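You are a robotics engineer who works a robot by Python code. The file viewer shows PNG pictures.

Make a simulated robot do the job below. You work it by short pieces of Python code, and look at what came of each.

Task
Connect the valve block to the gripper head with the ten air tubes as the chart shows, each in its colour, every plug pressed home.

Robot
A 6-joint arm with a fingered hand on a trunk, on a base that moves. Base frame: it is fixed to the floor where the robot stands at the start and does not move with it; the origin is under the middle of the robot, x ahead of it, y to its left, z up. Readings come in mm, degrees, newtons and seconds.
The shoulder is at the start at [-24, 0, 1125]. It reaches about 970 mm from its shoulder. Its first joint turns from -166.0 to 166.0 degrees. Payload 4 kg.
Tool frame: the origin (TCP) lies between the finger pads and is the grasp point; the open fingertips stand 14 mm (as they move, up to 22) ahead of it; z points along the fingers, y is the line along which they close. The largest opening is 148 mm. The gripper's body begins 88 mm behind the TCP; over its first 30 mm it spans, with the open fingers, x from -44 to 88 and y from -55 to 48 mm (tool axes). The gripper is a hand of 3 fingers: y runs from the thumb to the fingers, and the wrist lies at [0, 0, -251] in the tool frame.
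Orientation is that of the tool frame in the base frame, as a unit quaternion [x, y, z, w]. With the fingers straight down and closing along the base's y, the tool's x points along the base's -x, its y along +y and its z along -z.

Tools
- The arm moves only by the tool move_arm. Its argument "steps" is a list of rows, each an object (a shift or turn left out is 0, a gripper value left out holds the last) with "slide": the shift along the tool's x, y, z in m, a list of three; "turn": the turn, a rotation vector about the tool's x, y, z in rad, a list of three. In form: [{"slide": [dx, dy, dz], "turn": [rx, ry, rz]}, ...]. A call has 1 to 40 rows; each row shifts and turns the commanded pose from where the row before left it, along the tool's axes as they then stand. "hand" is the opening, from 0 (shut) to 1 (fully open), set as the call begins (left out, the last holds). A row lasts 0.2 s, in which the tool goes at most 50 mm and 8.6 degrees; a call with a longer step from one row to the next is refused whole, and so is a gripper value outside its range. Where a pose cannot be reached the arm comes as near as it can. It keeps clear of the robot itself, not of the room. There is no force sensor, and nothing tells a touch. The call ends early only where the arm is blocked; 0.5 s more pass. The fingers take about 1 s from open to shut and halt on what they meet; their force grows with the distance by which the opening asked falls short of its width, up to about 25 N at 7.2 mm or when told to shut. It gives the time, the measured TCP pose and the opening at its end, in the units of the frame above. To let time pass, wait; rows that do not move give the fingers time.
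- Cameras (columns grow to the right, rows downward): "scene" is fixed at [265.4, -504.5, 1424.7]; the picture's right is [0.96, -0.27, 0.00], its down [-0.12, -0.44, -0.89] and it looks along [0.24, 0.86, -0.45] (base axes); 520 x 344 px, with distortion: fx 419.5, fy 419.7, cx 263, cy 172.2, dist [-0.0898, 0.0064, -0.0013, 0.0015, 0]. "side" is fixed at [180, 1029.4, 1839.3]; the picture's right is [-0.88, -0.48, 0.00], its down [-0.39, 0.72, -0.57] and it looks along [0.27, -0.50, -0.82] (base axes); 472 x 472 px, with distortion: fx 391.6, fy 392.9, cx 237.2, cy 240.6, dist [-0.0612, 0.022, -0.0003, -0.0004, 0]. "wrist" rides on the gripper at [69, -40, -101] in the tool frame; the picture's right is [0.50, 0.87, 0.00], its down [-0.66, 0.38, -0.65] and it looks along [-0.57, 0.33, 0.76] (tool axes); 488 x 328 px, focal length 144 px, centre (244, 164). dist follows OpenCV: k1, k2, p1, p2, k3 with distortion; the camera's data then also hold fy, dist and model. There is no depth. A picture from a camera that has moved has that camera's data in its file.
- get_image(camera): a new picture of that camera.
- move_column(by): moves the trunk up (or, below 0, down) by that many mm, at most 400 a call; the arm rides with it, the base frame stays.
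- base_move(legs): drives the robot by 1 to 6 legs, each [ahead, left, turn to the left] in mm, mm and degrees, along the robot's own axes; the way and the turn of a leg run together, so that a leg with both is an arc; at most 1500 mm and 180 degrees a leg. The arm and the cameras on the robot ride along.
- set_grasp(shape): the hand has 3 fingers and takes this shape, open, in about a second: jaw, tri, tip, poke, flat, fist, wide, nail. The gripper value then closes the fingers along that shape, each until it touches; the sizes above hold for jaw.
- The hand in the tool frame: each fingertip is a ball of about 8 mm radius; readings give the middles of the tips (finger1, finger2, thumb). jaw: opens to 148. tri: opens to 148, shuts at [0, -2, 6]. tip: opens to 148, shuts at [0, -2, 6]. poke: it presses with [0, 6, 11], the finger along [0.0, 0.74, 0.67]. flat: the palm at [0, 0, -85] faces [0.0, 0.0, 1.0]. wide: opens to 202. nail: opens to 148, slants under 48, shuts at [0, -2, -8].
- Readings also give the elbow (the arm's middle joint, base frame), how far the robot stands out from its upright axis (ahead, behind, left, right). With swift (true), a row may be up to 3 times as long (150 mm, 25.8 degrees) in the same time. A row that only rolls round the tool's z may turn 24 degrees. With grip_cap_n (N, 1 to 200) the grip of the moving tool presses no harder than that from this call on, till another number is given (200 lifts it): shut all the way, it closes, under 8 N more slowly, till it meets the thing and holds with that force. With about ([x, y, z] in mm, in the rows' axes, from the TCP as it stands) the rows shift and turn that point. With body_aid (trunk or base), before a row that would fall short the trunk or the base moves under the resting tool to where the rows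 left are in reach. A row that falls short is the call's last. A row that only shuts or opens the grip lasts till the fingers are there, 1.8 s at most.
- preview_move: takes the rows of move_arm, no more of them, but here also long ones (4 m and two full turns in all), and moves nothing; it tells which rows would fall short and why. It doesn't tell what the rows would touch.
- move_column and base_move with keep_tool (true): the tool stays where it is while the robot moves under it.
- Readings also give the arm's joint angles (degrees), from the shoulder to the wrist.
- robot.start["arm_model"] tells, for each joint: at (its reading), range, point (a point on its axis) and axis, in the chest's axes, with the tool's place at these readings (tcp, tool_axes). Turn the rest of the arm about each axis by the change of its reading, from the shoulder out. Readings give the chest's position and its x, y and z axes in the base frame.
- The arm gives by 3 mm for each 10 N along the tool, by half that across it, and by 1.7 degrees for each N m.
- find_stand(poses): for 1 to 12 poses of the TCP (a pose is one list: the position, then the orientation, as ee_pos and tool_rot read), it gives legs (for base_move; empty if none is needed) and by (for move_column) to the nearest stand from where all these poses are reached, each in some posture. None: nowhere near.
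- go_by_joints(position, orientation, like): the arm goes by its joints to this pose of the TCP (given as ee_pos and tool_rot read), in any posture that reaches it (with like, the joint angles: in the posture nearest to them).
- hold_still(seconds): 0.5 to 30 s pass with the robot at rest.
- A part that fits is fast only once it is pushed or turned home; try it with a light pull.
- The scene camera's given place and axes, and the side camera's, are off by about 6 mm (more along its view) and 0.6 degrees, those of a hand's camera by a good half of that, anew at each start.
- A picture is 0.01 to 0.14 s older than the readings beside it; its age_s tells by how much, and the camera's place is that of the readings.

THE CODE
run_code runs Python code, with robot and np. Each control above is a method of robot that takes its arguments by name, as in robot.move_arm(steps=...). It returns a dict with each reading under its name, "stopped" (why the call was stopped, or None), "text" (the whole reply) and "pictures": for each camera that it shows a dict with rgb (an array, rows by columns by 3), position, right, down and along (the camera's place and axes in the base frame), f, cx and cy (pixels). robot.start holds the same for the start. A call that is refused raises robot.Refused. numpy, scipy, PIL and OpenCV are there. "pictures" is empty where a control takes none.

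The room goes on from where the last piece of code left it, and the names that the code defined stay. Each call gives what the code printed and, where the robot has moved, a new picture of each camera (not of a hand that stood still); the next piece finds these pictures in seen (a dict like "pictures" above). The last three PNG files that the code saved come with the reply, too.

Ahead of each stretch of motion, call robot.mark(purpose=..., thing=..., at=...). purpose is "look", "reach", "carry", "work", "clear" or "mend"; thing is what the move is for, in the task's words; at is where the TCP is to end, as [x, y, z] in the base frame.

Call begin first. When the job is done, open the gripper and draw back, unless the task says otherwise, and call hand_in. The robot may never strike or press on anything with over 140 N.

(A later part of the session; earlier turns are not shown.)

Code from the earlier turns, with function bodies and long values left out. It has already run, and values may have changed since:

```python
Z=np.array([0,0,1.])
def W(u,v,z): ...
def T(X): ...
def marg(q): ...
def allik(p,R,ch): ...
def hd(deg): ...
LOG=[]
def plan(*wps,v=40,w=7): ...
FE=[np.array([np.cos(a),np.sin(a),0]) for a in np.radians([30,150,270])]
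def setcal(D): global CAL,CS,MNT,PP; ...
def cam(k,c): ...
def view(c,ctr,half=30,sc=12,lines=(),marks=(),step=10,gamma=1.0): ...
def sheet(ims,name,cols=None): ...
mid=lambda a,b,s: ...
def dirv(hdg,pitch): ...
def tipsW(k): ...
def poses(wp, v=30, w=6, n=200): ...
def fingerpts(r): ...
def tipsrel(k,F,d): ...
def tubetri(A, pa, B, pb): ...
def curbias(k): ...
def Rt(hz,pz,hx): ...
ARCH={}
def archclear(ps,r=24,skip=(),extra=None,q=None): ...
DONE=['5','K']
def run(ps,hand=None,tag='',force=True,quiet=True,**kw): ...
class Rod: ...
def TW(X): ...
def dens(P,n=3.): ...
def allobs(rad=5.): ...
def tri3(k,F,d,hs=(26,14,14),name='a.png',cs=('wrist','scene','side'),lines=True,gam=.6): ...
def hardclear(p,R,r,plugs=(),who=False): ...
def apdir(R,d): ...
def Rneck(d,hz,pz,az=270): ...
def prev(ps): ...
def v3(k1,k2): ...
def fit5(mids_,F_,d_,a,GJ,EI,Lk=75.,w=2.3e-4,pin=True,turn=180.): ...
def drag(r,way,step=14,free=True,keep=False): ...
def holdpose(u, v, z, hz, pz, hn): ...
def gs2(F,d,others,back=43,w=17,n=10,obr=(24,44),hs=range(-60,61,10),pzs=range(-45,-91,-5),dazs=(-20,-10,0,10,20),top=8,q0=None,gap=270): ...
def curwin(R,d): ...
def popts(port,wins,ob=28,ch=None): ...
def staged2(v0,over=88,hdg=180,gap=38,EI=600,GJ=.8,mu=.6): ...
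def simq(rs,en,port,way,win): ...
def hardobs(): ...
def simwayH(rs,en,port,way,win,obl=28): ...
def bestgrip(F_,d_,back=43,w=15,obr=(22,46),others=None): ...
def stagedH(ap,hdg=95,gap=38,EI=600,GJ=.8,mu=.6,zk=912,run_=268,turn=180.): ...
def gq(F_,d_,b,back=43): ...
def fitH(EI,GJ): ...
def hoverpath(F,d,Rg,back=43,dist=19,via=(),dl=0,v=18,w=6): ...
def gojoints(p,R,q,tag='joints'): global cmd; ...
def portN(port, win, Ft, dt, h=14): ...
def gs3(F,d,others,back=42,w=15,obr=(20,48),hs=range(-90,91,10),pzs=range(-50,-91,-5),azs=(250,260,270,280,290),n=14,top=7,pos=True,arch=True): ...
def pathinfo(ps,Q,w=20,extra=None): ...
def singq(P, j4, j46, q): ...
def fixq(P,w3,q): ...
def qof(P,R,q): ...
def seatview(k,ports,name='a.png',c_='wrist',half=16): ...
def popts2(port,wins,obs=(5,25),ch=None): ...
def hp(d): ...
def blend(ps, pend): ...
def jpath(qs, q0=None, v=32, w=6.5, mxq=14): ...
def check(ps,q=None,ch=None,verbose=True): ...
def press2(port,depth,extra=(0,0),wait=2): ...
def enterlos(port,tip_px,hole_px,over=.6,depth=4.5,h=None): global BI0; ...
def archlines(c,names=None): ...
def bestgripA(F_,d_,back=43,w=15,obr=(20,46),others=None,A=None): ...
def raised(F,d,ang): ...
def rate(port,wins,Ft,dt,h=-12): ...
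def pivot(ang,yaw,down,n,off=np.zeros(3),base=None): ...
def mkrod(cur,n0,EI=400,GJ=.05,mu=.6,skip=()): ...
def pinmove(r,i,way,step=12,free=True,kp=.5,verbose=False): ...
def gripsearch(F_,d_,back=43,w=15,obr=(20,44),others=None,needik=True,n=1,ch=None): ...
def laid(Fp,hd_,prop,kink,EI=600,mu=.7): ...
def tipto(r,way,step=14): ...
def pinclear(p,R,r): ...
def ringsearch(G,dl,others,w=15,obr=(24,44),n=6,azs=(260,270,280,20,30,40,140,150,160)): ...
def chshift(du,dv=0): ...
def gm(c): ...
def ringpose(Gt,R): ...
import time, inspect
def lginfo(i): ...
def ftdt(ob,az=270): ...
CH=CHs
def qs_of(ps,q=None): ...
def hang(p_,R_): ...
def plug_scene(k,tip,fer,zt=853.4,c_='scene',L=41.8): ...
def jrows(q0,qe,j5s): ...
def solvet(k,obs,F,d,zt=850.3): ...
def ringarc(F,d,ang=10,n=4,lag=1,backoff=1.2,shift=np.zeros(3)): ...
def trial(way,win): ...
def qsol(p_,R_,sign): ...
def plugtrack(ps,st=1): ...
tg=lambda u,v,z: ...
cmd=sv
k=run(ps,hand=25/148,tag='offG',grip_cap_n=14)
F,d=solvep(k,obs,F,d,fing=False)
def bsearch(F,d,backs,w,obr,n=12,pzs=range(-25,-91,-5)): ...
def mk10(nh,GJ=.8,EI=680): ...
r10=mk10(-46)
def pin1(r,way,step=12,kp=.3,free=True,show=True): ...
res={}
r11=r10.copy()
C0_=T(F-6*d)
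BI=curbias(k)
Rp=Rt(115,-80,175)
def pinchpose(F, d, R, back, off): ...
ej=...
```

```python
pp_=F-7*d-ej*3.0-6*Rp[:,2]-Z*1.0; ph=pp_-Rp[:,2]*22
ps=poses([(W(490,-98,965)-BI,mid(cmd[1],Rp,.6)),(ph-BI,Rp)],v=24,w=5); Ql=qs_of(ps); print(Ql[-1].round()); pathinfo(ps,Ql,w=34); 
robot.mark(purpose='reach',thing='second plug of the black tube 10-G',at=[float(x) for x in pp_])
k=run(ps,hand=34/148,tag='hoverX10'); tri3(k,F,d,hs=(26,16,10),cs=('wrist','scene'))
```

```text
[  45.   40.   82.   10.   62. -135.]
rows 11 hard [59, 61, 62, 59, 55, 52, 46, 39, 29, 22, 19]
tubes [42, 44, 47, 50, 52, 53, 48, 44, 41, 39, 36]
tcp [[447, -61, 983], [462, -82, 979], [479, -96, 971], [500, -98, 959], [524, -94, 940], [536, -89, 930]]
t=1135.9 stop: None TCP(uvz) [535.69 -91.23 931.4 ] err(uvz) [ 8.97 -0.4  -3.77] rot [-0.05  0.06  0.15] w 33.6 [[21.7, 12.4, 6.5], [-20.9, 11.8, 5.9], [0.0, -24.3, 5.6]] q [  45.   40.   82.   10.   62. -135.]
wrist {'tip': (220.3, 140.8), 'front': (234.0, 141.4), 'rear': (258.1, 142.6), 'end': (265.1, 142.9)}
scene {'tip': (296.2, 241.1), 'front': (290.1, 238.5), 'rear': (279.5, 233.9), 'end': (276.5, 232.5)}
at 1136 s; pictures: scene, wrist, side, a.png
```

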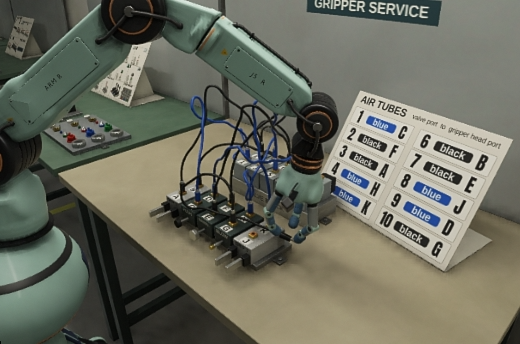

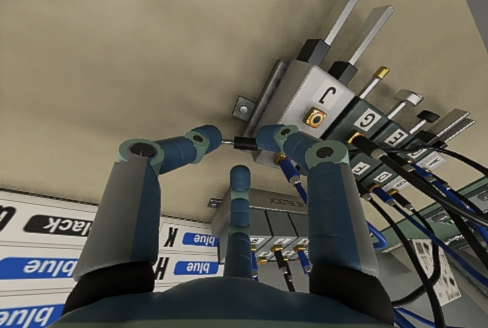

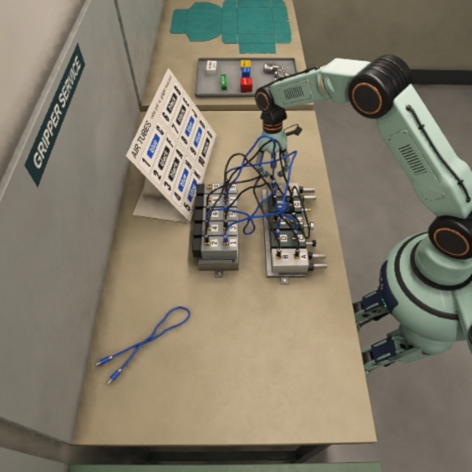

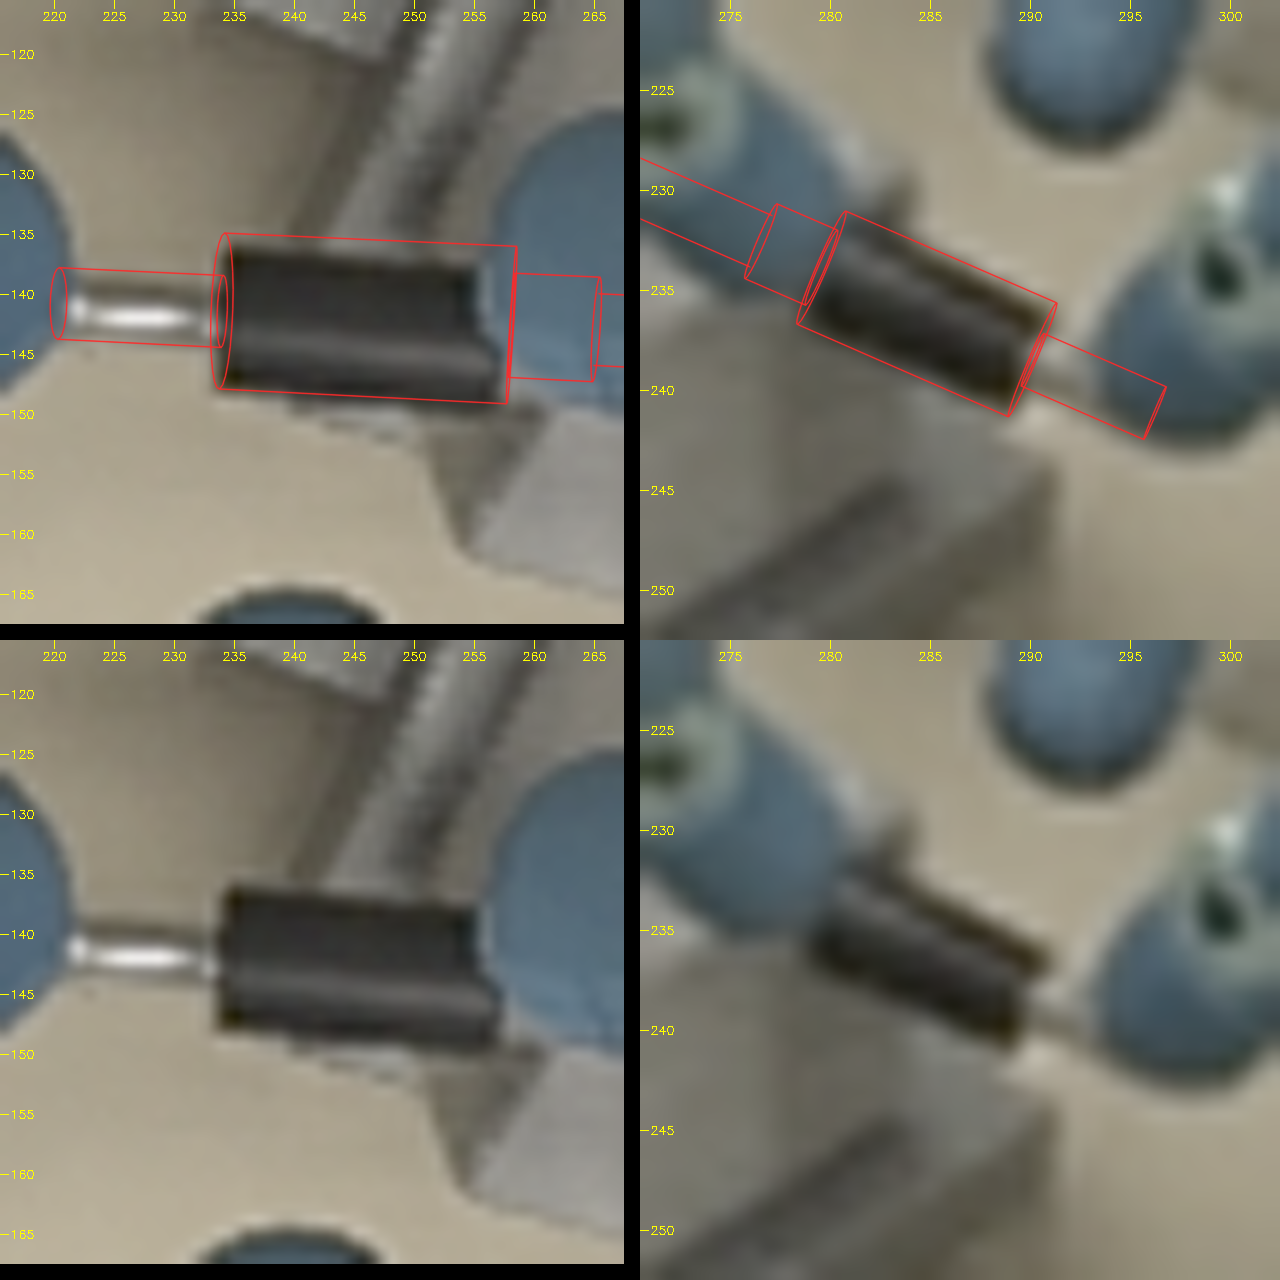

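```python
BI=curbias(k); F=F+hd(25)*.4-Z*.4; pp_=F-7.5*d-ej*3.0-6*Rp[:,2]-Z*1.2
k1=run(plan((pp_-BI,Rp),v=8),tag='downX10')
k=run([cmd]*3,hand=0,tag='shutX10',grip_cap_n=8); tipsrel(k,F,d); print(T(tipsW(k)).round(1)); tri3(k,F,d,hs=(30,18,10),cs=('wrist','scene'))
```

```text
t=1137.2 stop: None TCP(uvz) [535.51 -85.62 908.3 ] err(uvz) [ 9.68  0.08 -3.17] rot [ 0.06  0.05 -0.08] w 33.6 [[21.7, 12.4, 6.5], [-20.9, 11.8, 5.9], [0.0, -24.3, 5.6]] q [  44.   42.   83.   10.   59. -136.]
t=1138.9 stop: None TCP(uvz) [535.47 -85.48 908.3 ] err(uvz) [ 9.64  0.21 -3.17] rot [ 0.06  0.05 -0.08] w 10.3 [[6.1, 4.8, 2.5], [-7.0, 2.5, 2.8], [0.2, -7.1, 2.1]] q [  44.   42.   83.   10.   59. -136.]
tips: dist to axis [6.  4.8 7.4] along [-14.6  -5.9  -1.4]
[[528.9 -79.9 906.7]
 [541.7 -83.2 904.9]
 [533.7 -92.1 904.8]]
wrist {'tip': (216.1, 154.2), 'front': (231.7, 155.0), 'rear': (259.4, 156.5), 'end': (267.5, 157.0)}
scene {'tip': (296.3, 241.2), 'front': (290.2, 238.5), 'rear': (279.6, 233.9), 'end': (276.6, 232.6)}
at 1139 s; pictures: scene, wrist, side, a.png
```

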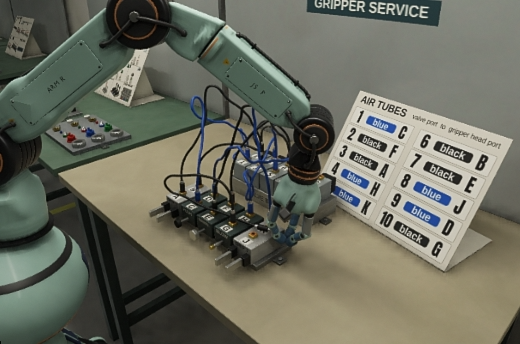

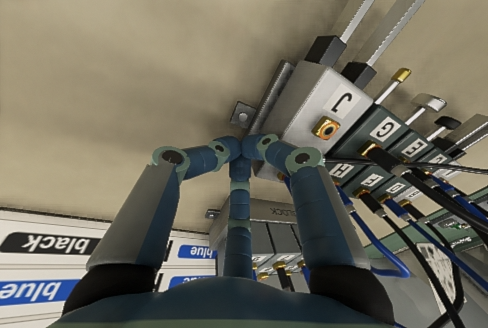

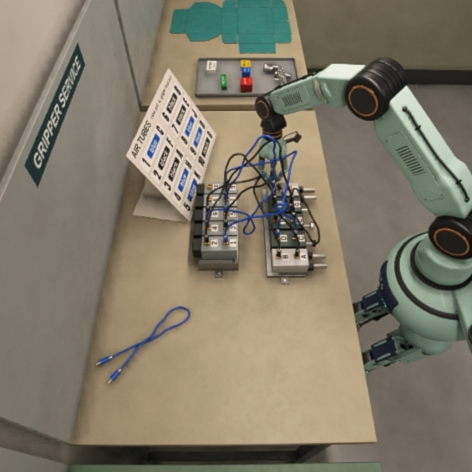

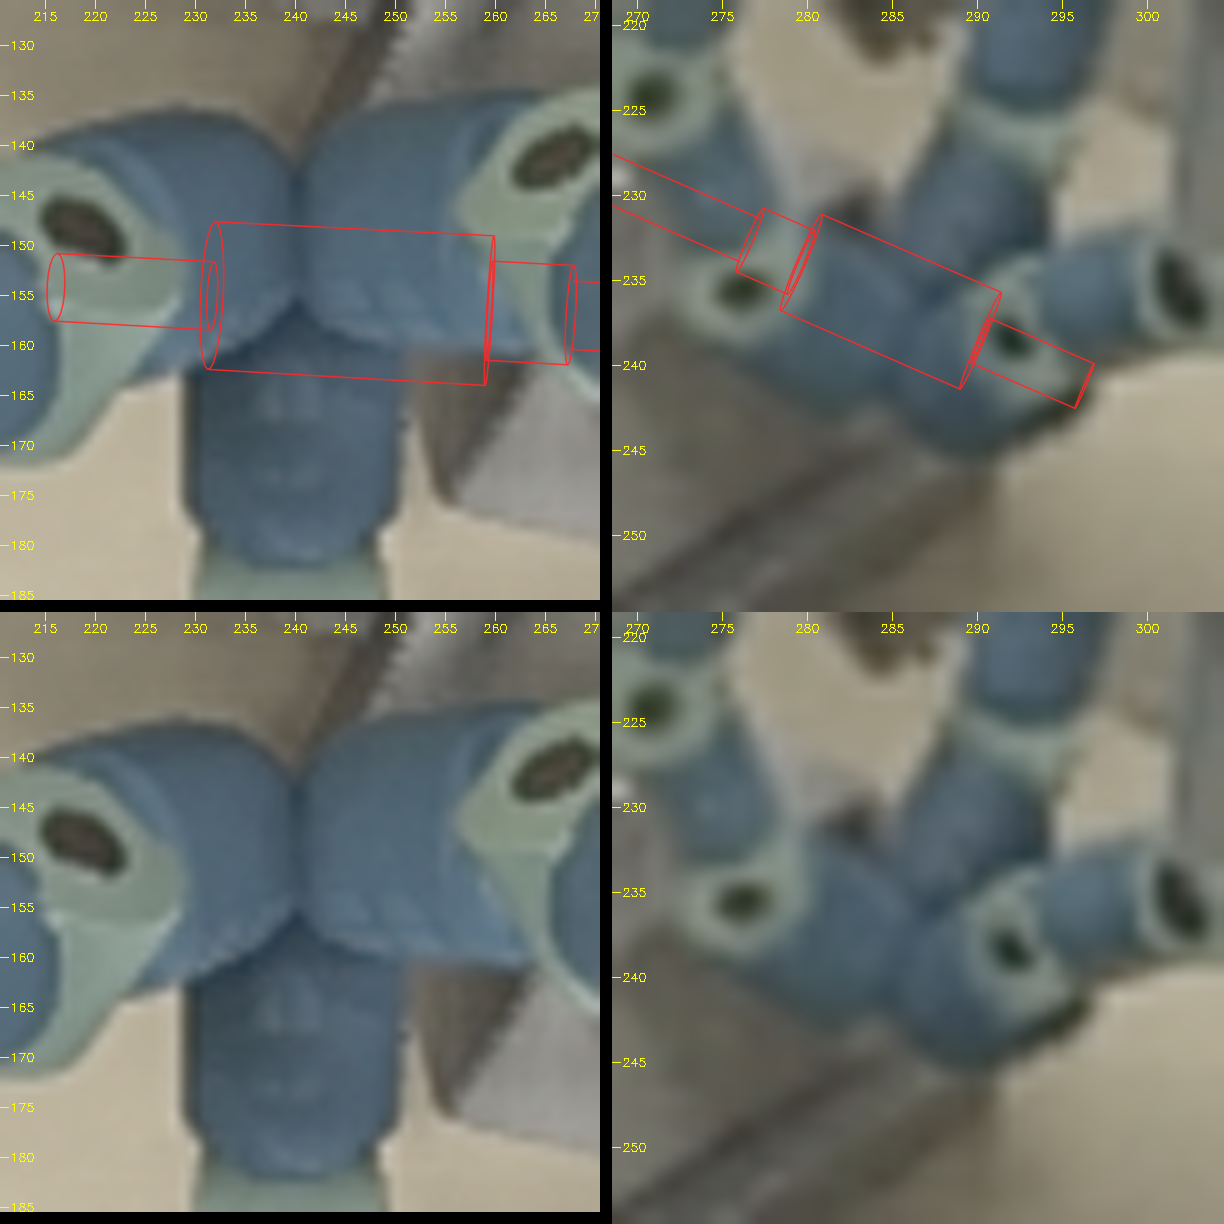

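```python
sheet([view(cam(k,'scene'),(235,215),65,7,gamma=.7,step=10),view(cam(k,'side'),(295,210),45,10,gamma=.7,step=10),view(cam(k,'wrist'),(380,160),110,4,gamma=.6,step=20),view(cam(k1,'scene'),(280,232),25,18,gamma=.7,step=10)],'a.png',2)
```

```text
at 1139 s; pictures: a.png
```

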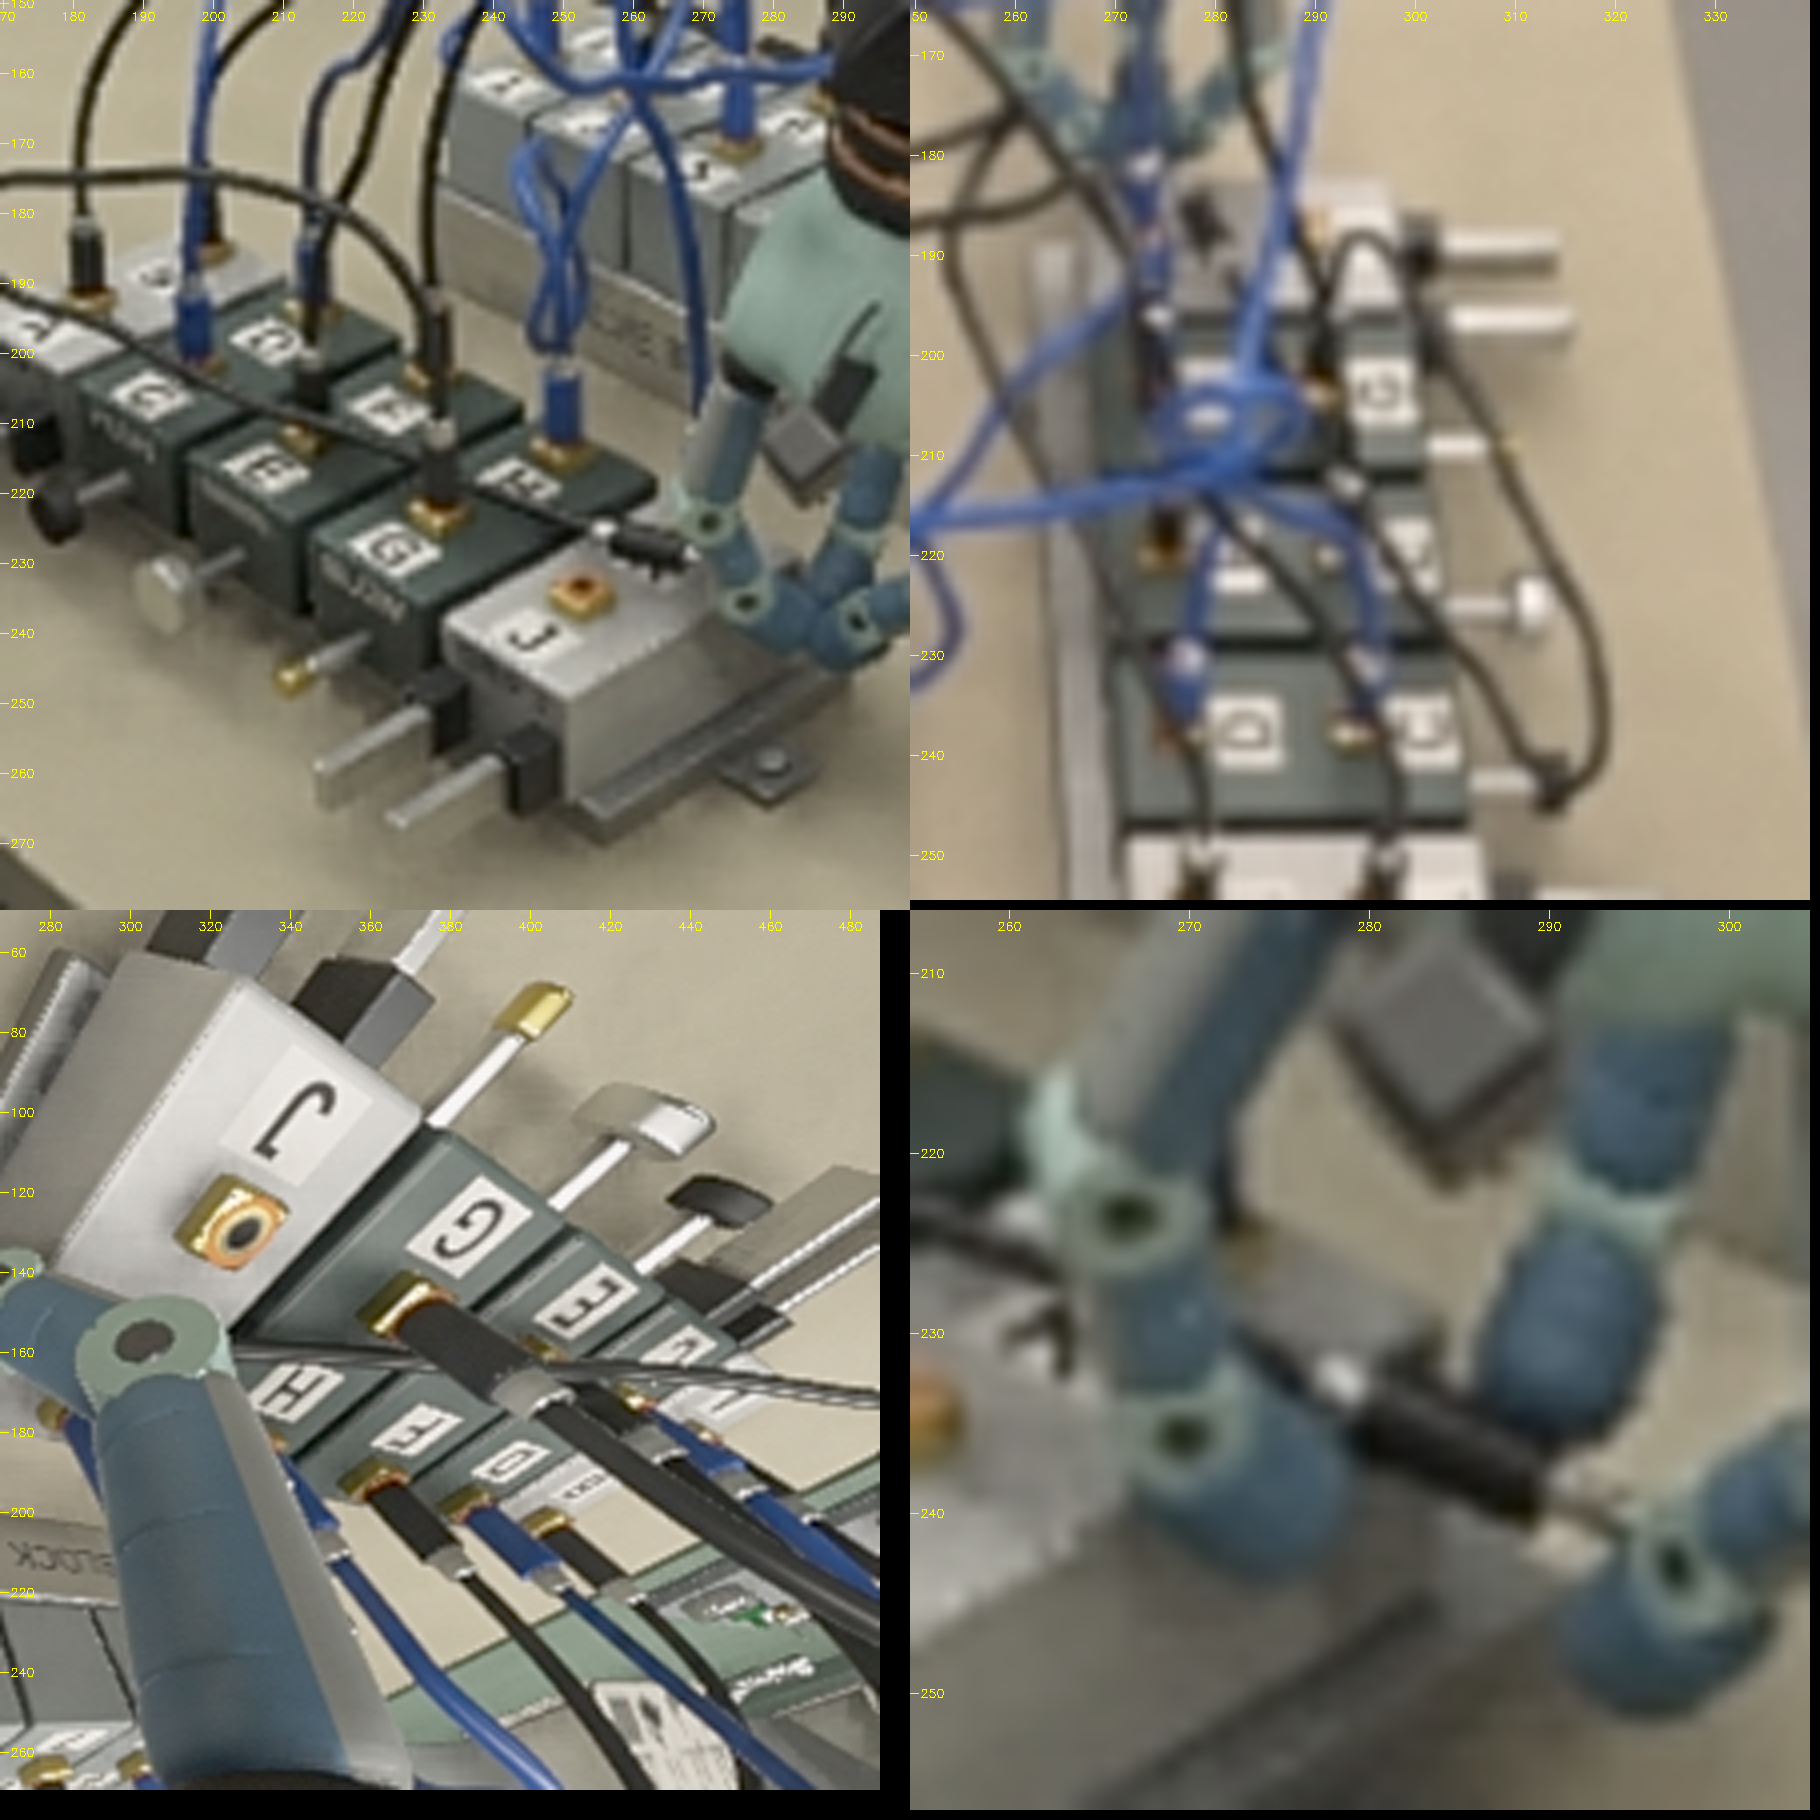

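```python
cs_,cw_,cd=cam(k,'scene'),cam(k,'wrist'),cam(k,'side')
sheet([view(cs_,(195,195),52,9,gamma=.7,step=10),view(cd,(303,220),36,13,gamma=.7,step=5)],'a.png',2)
```

```text
at 1139 s; pictures: a.png
```

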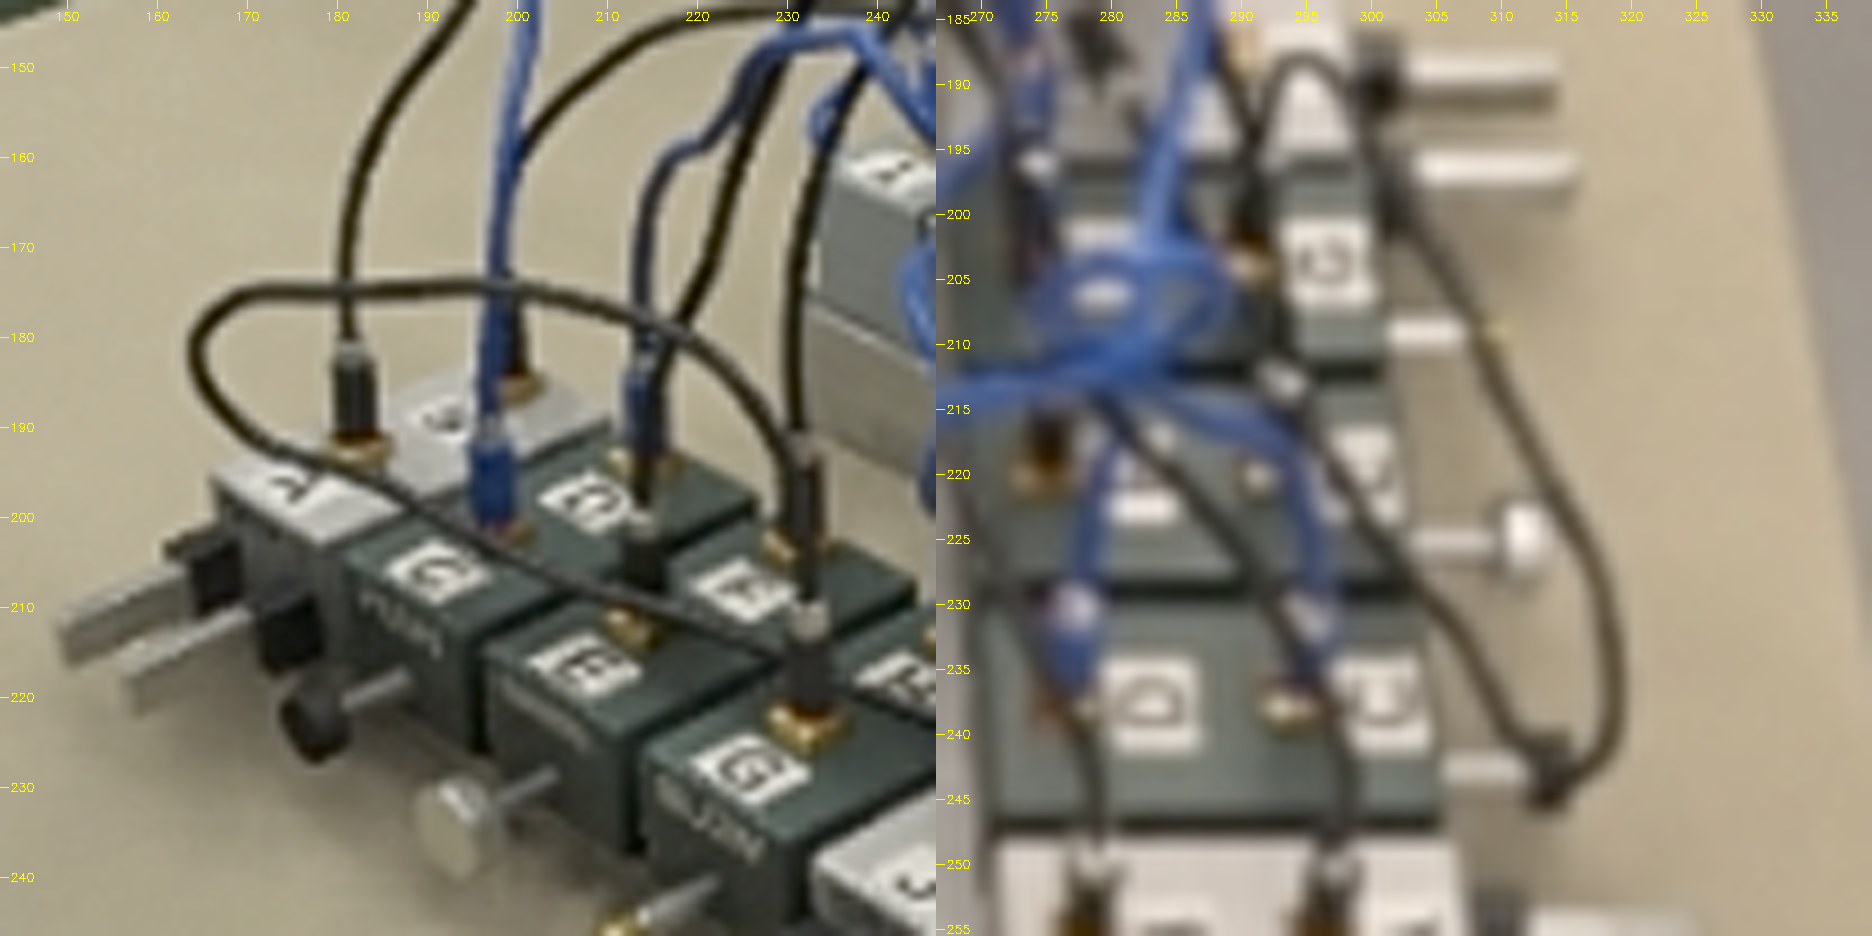

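```python
print('first'); L1=tubetri(cs_,[(229.5,192),(220,180.5),(205,175),(190,174.5),(175,175),(167,177)],cd,[(292,192),(295,188),(299,193),(303,201),(309,210),(314,221),(318,230),(319,238)])
print('second'); L2=tubetri(cs_,[(164.5,183),(170,191),(180,194.5),(190,200),(200,205.5),(213,210.5),(226,214.5)],cd,[(318.5,240),(316,243.5),(312,242),(307,233.5),(302,227),(297,220),(293,213),(288,204),(283,194)])
plug_scene(k,(272.5,229.7),(256.3,225),zt=912.5)
```

```text
first
(229.5, 192) [492.  46. 979.] 0.9
(220, 180.5) [ 481.   62. 1005.] 0.2
(205, 175) [ 470.  100. 1009.] 0.1
(190, 174.5) [ 454.  135. 1003.] 0.1
(175, 175) [440. 174. 993.] 0.1
(167, 177) [432. 197. 982.] 0.1
second
(164.5, 183) [430. 208. 963.] 0.0
(170, 191) [438. 202. 941.] 0.1
(180, 194.5) [449. 177. 937.] 0.1
(190, 200) [458. 150. 930.] 0.1
(200, 205.5) [467. 124. 923.] 0.1
(213, 210.5) [478.  91. 918.] 0.0
(226, 214.5) [489.  58. 918.] 0.2
tip [525. -52. 912.] fer [492. -37. 933.] [336 -30] 0.0
tip [525. -52. 912.] fer [517. -11. 909.] [282   4] 0.0
at 1139 s; pictures: none, as the robot has not moved
```

```python
LoopG=TW(dens(np.array([[486,32,945],[486,40,980],[481,62,1005],[470,100,1009],[454,135,1003],[440,174,993],[432,197,982],[430,208,963],[438,202,941],[449,177,937],[458,150,930],[467,124,923],[478,91,918],[489,58,918],[500,25,914],[517,-11,910]],float),2))
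TL=T(LoopG); i0=int(np.argmin(np.linalg.norm(TL-[431.5,200,979],axis=1))); Gk=LoopG[i0]; dk=LoopG[i0+4]-LoopG[i0-4]; dk/=np.linalg.norm(dk); print(T(Gk).round(),hp(dk),i0*2)
O=np.vstack(list(ARCH.values()))
for hz,pz in ((105,-75),(90,-75),(60,-78),(105,-85),(20,-82)):
    R=Rneck(dk,hz,pz,270); p_=Gk-6*R[:,2]; qs=[q for q in allik(p_,R,CH) if marg(q).min()>0]; y=T(R[:,1])
    H=fingerpts(8+10); Xh=p_+H[:,:3]@R.T; dd=(np.linalg.norm(Xh[:,None]-LoopG[None],axis=2).min(1)-H[:,3]-3).reshape(3,-1).min(1)
    print(hz,pz,'ob %.0f'%np.degrees(np.arccos(dk@R[:,2])),'win %.0f'%(np.degrees(np.arctan2(y[1],y[0]))%360),dd.round(1),hardclear(p_,R,18,DONE,True),archclear([(p_,R)],18,q=qs[0]) if qs else None,[q.round().astype(int).tolist() for q in qs])
```

```text
[431. 200. 979.] (102, -48) 222
Traceback (most recent call last):
  File "code874", line 6, in <module>
    H=fingerpts(8+10); Xh=p_+H[:,:3]@R.T; dd=(np.linalg.norm(Xh[:,None]-LoopG[None],axis=2).min(1)-H[:,3]-3).reshape(3,-1).min(1)
                                             ~~~~~~~~~~~~~~~~~~~~~~~~~~~~~~~~~~~~~~~~~~~~~~~~~~~~~~~~~~~~~~~~~~~~~~~^^^^^^
ValueError: cannot reshape array of size 59 into shape (3,newaxis)
at 1139 s; pictures: none, as the robot has not moved
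```

```python
for hz,pz in ((102,-80),(80,-78),(50,-80),(102,-88),(102,-72),(20,-82)):
    R=Rneck(dk,hz,pz,270); p_=Gk-6*R[:,2]; qs=[q for q in allik(p_,R,CH) if marg(q).min()>0]; y=T(R[:,1])
    H=fingerpts(8+10); Xh=p_+H[:,:3]@R.T; dd=(np.linalg.norm(Xh[:,None]-LoopG[None],axis=2).min(1)-H[:,3]-3)[:57].reshape(3,-1).min(1)
    print(hz,pz,'ob %.0f'%np.degrees(np.arccos(dk@R[:,2])),'win %.0f'%(np.degrees(np.arctan2(y[1],y[0]))%360),dd.round(1),hardclear(p_,R,18,DONE,True),archclear([(p_,R)],18,q=qs[0]) if qs else None,[q.round().astype(int).tolist() for q in qs])
```

```text
102 -80 ob 32 win 281 [5.6 5.7 4.5] (44.6, 'plugA', 'f0.0') [8] [[23, 3, 134, 16, 43, 43], [23, 3, 134, -164, -43, -137]]
80 -78 ob 31 win 289 [5.7 5.7 4.6] (44.2, 'plugA', 'f0.0') [12] [[26, 1, 136, 23, 41, 27], [26, 1, 136, -157, -41, -153]]
50 -80 ob 37 win 292 [5.5 5.4 3.9] (44.9, 'plugA', 'f0.0') [18] [[24, -2, 140, 23, 34, 25], [24, -2, 140, -157, -34, -155]]
102 -88 ob 40 win 282 [5.1 5.4 3.4] (45.4, 'plugA', 'f0.0') [12] [[17, 0, 137, 7, 37, 55]]
102 -72 ob 24 win 281 [6.  6.  5.4] (43.7, 'plugC', 'f0.5') [3] [[28, 7, 131, 23, 50, 34], [28, 7, 131, -157, -50, -146]]
20 -82 ob 42 win 291 [5.3 5.2 3.2] (45.4, 'plugA', 'f0.0') [21] [[20, -4, 142, 16, 29, 35], [20, -4, 142, -164, -29, -145]]
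at 1139 s; pictures: none, as the robot has not moved
```

```python
Rk=Rneck(dk,88,-82,270); pk=Gk-6*Rk[:,2]; ph=pk+apdir(Rk,dk)*30; print(T(ph).round())
def hxof(R):
    y=T(R[:,1]); return (np.degrees(np.arctan2(-y[1],-y[0]))-90)%360
print(hxof(cmd[1]),hxof(Rk))
wp=[(W(525,-92,945),Rt(115,-82,168)),(W(455,-90,1020),Rt(100,-86,135)),(W(395,-10,1060),Rt(0,-88,95)),(W(392,120,1062),Rt(30,-86,52)),(W(420,195,1040),Rt(80,-83,24)),(ph,Rk)]
ps=poses([(p_-BI,R_) for p_,R_ in wp],v=40,w=8); Ql=qs_of(ps); print(Ql[::3].round().astype(int).tolist(),Ql[-1].round()); pathinfo(ps,Ql,w=20,extra=LoopG); prev(ps)
```

```text
[ 429.  204. 1014.]
174.61874485752952 14.36478194628664
[[45, 40, 84, 10, 60, -133], [49, 28, 93, 9, 59, -113], [53, 19, 102, 9, 57, -95], [53, 7, 115, 10, 53, -73], [48, -1, 124, 10, 51, -45], [40, -9, 132, 11, 50, -15], [29, -11, 135, 12, 50, 18], [22, -4, 135, 14, 46, 41]] [ 22.  -3. 135.  15.  45.  43.]
rows 23 hard [17, 40, 51, 67, 85, 102, 113, 123, 127, 128, 127, 125, 125, 127, 124, 124, 126, 118, 108, 99, 85, 71, 65]
tubes [37, 40, 33, 29, 30, 34, 37, 44, 52, 55, 56, 57, 62, 70, 67, 62, 58, 52, 44, 37, 28, 19, 14]
tcp [[531, -90, 926], [503, -92, 978], [469, -91, 1009], [439, -83, 1032], [411, -52, 1050], [395, -13, 1060], [393, 30, 1061], [392, 78, 1062], [392, 125, 1062], [406, 170, 1053], [423, 199, 1033], [429, 204, 1014]]
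preview: every row is in reach | fingertips at the last pose, as now bent (base frame): [[280.0, 390.0, 1008.0], [271.0, 382.0, 1007.0], [270.0, 392.0, 1009.0]]
at 1140 s; pictures: scene, wrist, side
```

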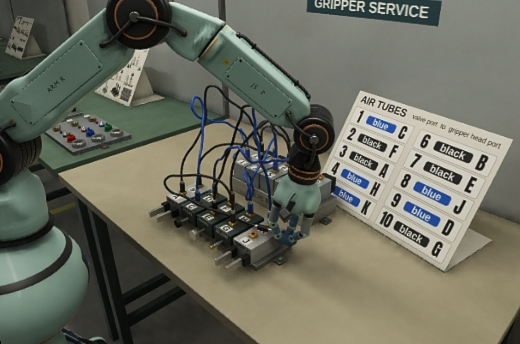

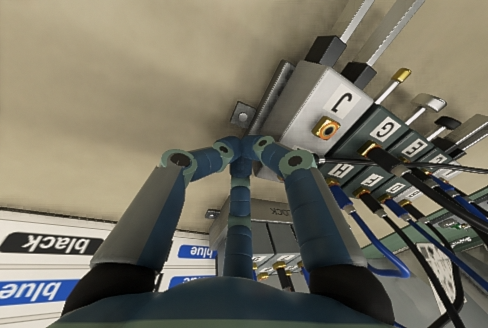

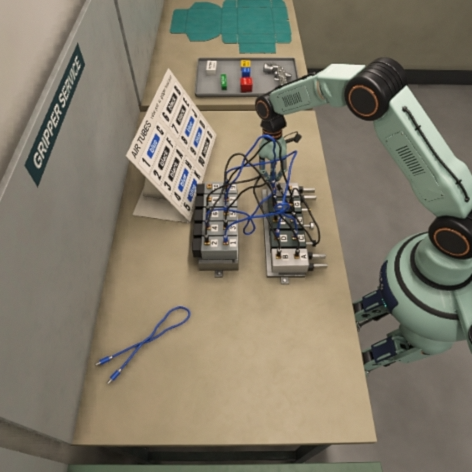

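```python
robot.mark(purpose='mend',thing='take the black tube 10-G by its bend to draw the free plug out',at=[float(x) for x in pk])
k=run(ps,hand=20/148,tag='hoverLoop',grip_cap_n=14)
def lview(k,L,X,hs=(50,30,22)):
    ims=[]
    for c_,h_ in zip(('wrist','scene','side'),hs):
        cc=cam(k,c_); ims.append(view(cc,cc.proj(X),h_,630//(2*h_),[cc.proj(L)],gamma=.65,step=10))
    sheet(ims,'a.png',3)
lview(k,LoopG,Gk)
```

```text
t=1145.5 stop: None TCP(uvz) [ 427.54  203.62 1015.3 ] err(uvz) [ 7.26 -0.45 -2.57] rot [-0.07 -0.18 -0.22] w 18.8 [[14.7, 9.5, 5.6], [-13.9, 9.0, 6.3], [0.1, -18.7, 6.3]] q [ 22.  -4. 135.  15.  45.  43.]
at 1145 s; pictures: scene, wrist, side, a.png
```

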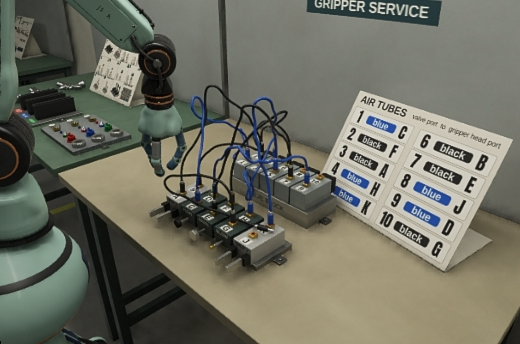

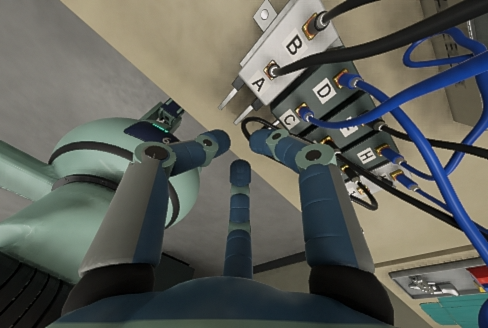

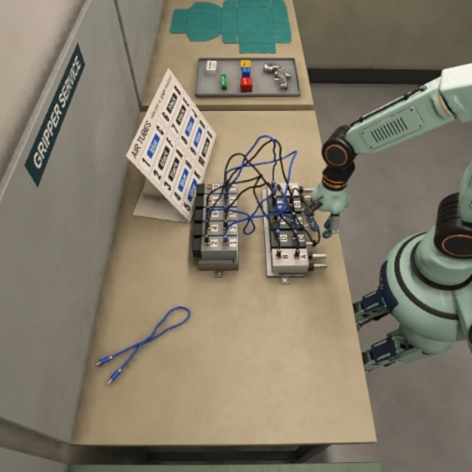

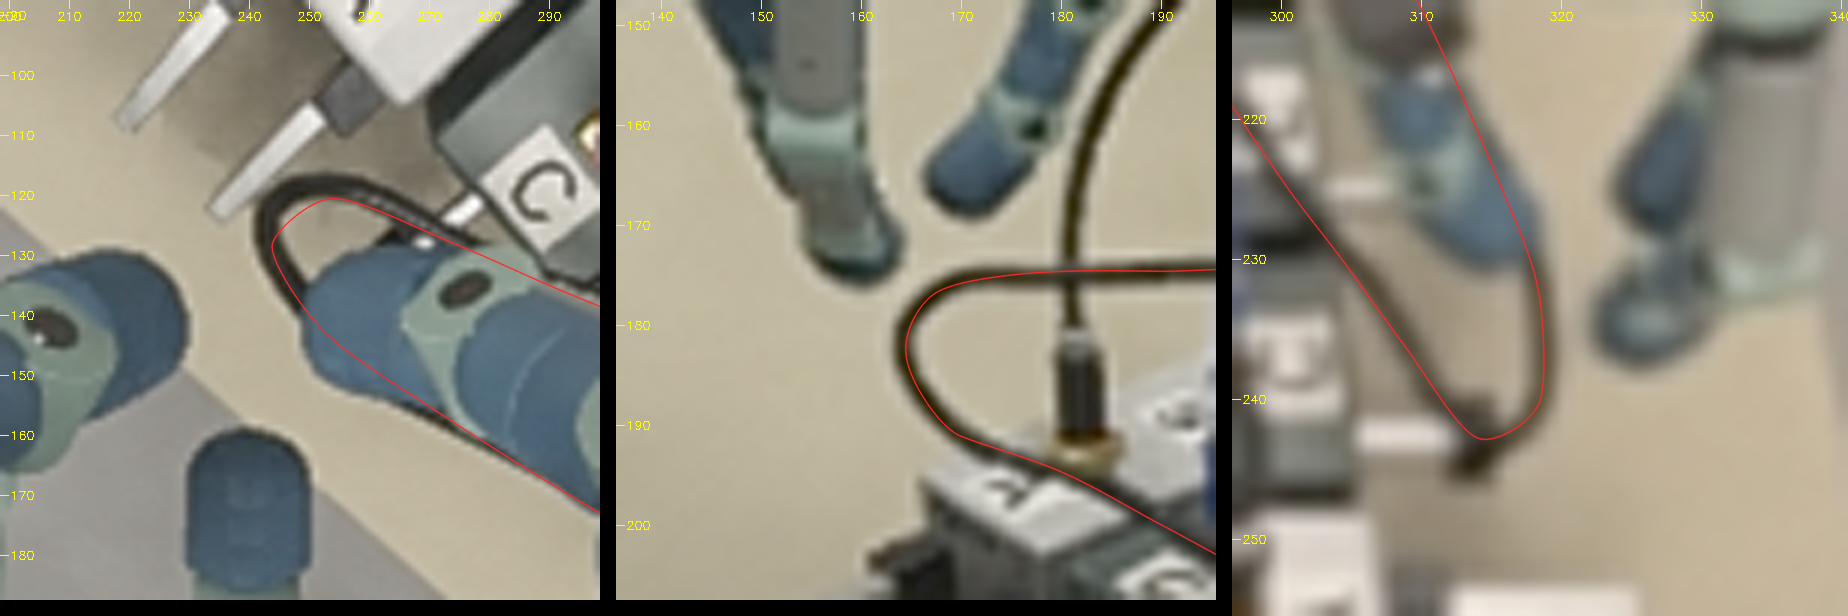

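```python
BI=curbias(k); sh=W(-.7,2,0); LoopG=LoopG+sh*np.clip(np.arange(len(LoopG))/90,0,1)[:,None]; Gk=LoopG[i0]; pk=Gk-6*Rk[:,2]-Z*1.5
k=run(plan((pk-BI,Rk),v=9),tag='ontoLoop'); lview(k,LoopG,Gk); print((np.linalg.norm(tipsW(k)[:,None]-LoopG[None],axis=2).min(1)).round(1))
```

```text
t=1147.0 stop: None TCP(uvz) [431.02 201.44 985.1 ] err(uvz) [ 7.61  0.07 -2.04] rot [-0.07 -0.19  0.03] w 18.8 [[14.7, 9.5, 5.6], [-13.9, 9.0, 6.3], [0.1, -18.7, 6.3]] q [ 22.   1. 136.  16.  39.  41.]
[17.3 14.8 16.3]
at 1147 s; pictures: scene, wrist, side, a.png
```

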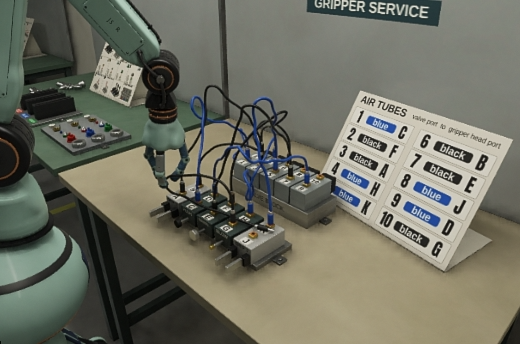

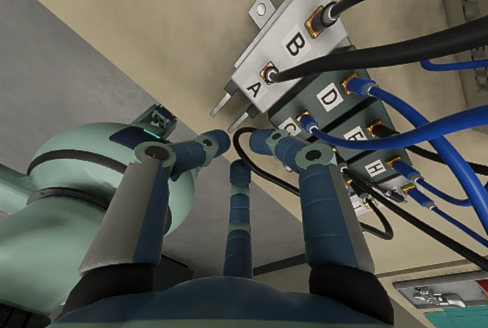

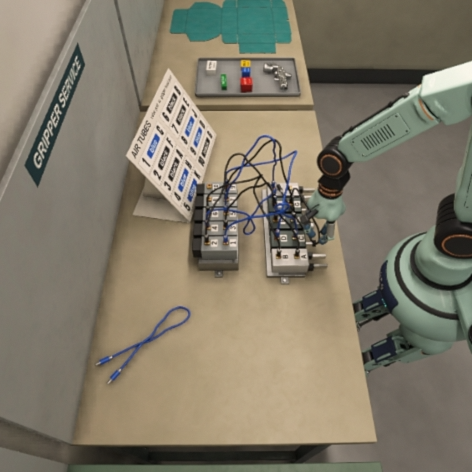

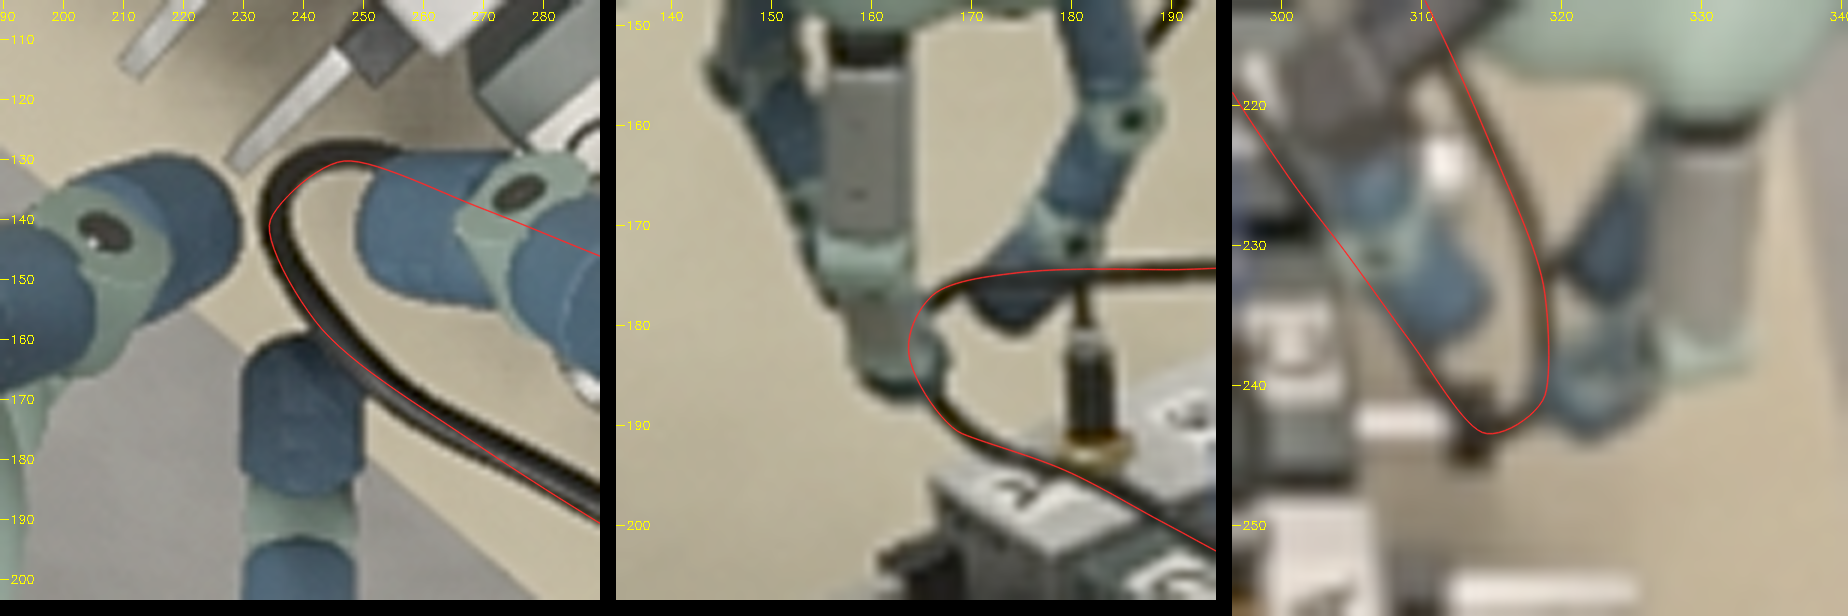

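```python
for i in (157,281,282,283,284,315,347,348,350,377,391,398,415,427,463,464,481,482,486,487,493,494,495,499,501):
    ft=np.array(LOG[i]['r']['fingertips']); c=ft.mean(0); print(i,LOG[i]['tag'],LOG[i]['r']['grip_width'],'R %.1f'%np.linalg.norm((ft-c)[:,:2],axis=1).mean(),'z %.1f'%c[2],'gap %.1f'%(np.linalg.norm(ft[0]-ft[1])-16))
```

```text
157 slide 10.3 R 12.8 z 5.9 gap 5.2
281 cage7 9.4 R 10.5 z 4.9 gap 3.3
282 stand7 7.1 R 11.3 z 5.9 gap 4.9
283 slide7a 8.1 R 12.4 z 6.5 gap 6.4
284 slide7b 11.5 R 14.1 z 5.8 gap 7.9
315 stroke9a 0.0 R 6.2 z 7.8 gap -5.1
347 ringD 8.6 R 12.8 z 6.1 gap 6.7
348 ringD2 8.6 R 12.8 z 6.1 gap 6.7
350 ringD3 16.4 R 15.3 z 5.3 gap 9.7
377 ringB 9.1 R 10.5 z 4.6 gap 1.5
391 ring6 9.9 R 10.0 z 4.4 gap 2.3
398 slide6 11.5 R 13.3 z 5.9 gap 7.0
415 ringA 9.7 R 10.0 z 4.1 gap 1.8
427 ring3 7.3 R 10.5 z 5.2 gap 3.5
463 ring 8.1 R 9.3 z 4.9 gap 1.5
464 firm 6.5 R 8.6 z 4.4 gap 1.2
481 ringleg 8.3 R 10.0 z 4.3 gap 2.3
482 swingout 7.1 R 10.0 z 5.3 gap 1.7
486 ringleg 8.6 R 11.9 z 6.0 gap 4.5
487 firmleg 7.6 R 8.6 z 4.4 gap 0.3
493 slide1 11.5 R 13.6 z 5.8 gap 7.9
494 centre1 10.7 R 13.5 z 6.0 gap 7.6
495 ring1 2.6 R 9.2 z 5.8 gap -0.5
499 ring 9.6 R 9.8 z 4.6 gap 0.3
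501 firm 8.4 R 9.2 z 4.5 gap -1.1
at 1147 s; pictures: none, as the robot has not moved
```

```python
curL=np.vstack([[486,32,899.6],[486,32,930],T(LoopG)[::12],[517,-11,910],[525,-52,912]])
print(np.linalg.norm(np.diff(curL,axis=0),axis=1).sum())
def hardset():
    hard=[]
    for n in DONE:
        t=T(PP[n]); hard+=[[t[0],t[1],t[2]+z_,7.5] for z_ in range(0,32 if n=='G' else 40,4)]
    for n in ('7E','5K','4H','9D','1C','3A'):
        A=T(ARCH[n]); hard+=[list(a)+[5] for a in A if a[2]<1040 and a[0]<560]
    return np.array(hard)
def mk10b(nh,GJ,EI,mu=.35,turn=180.):
    r=Rod(EI=EI,mp=.068,w=2.3e-4,GJ=GJ,mu=mu,turn=turn); r.L=r.L.copy(); r.L[1:-1]*=.97; r.setcurve(curL,T(hd(100))); r.obs=allobs(); r.hand=hardset(); X0=r.X()
    def pinf(X,G_,K): G_[-2]+=.05*(X[-2]-[517,-11,911]); K[-2]+=.05*np.eye(3)
    for t in np.linspace(0,1,6)[1:]:
        a=100+(nh-100)*t; n_=T(hd(a)); r.ends[0]=(T(PP['G'])+[0,0,14],np.stack([n_,np.cross(Z,n_),Z],1),5000.); r.relax(6,extra=pinf)
    for _ in range(8): r.relax(8,extra=pinf)
    X=r.X(); e=np.linalg.norm(X[2:-2,None]-T(LoopG)[None],axis=2).min(1); return r,np.sqrt((e**2).mean()),.05*(X[-2]-[517,-11,911])
t0=time.time(); fits=[]
for EI in (680,1000,1400):
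    for GJ in (.15,.8):
        for nh in (-46,30,100):
            r,e,f=mk10b(nh,GJ,EI); fits.append((e,EI,GJ,nh)); print(EI,GJ,nh,'rms %.1f'%e,r.X()[14].round(),f.round(2))
print(time.time()-t0)
```

```text
585.5049335296162
680 0.15 -46 rms 6.7 [442. 212. 947.] [-0.02  0.03 -0.01]
680 0.15 30 rms 5.8 [438. 211. 946.] [-0.02  0.03 -0.01]
680 0.15 100 rms 5.7 [435. 210. 946.] [-0.02  0.03 -0.01]
680 0.8 -46 rms 11.5 [443. 212. 938.] [-0.04  0.05 -0.01]
680 0.8 30 rms 7.0 [440. 212. 945.] [-0.03  0.03 -0.01]
680 0.8 100 rms 5.8 [435. 210. 946.] [-0.02  0.03 -0.01]
1000 0.15 -46 rms 10.1 [443. 210. 969.] [-0.05  0.07  0.03]
1000 0.15 30 rms 10.1 [441. 209. 969.] [-0.05  0.06  0.04]
1000 0.15 100 rms 9.8 [439. 208. 969.] [-0.04  0.06  0.03]
1000 0.8 -46 rms 11.7 [447. 212. 960.] [-0.07  0.08  0.04]
1000 0.8 30 rms 10.2 [445. 210. 967.] [-0.05  0.07  0.03]
1000 0.8 100 rms 9.9 [439. 208. 969.] [-0.04  0.06  0.03]
1400 0.15 -46 rms 20.6 [446. 206. 990.] [-0.08  0.1   0.12]
1400 0.15 30 rms 20.9 [444. 206. 990.] [-0.08  0.1   0.13]
1400 0.15 100 rms 20.6 [442. 205. 990.] [-0.07  0.11  0.13]
1400 0.8 -46 rms 80.4 [ 577.  189. 1030.] [0.1  0.05 0.21]
1400 0.8 30 rms 20.0 [449. 208. 986.] [-0.08  0.11  0.12]
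1400 0.8 100 rms 21.0 [443. 205. 991.] [-0.07  0.11  0.13]
18.2389075756073
at 1147 s; pictures: none, as the robot has not moved
```

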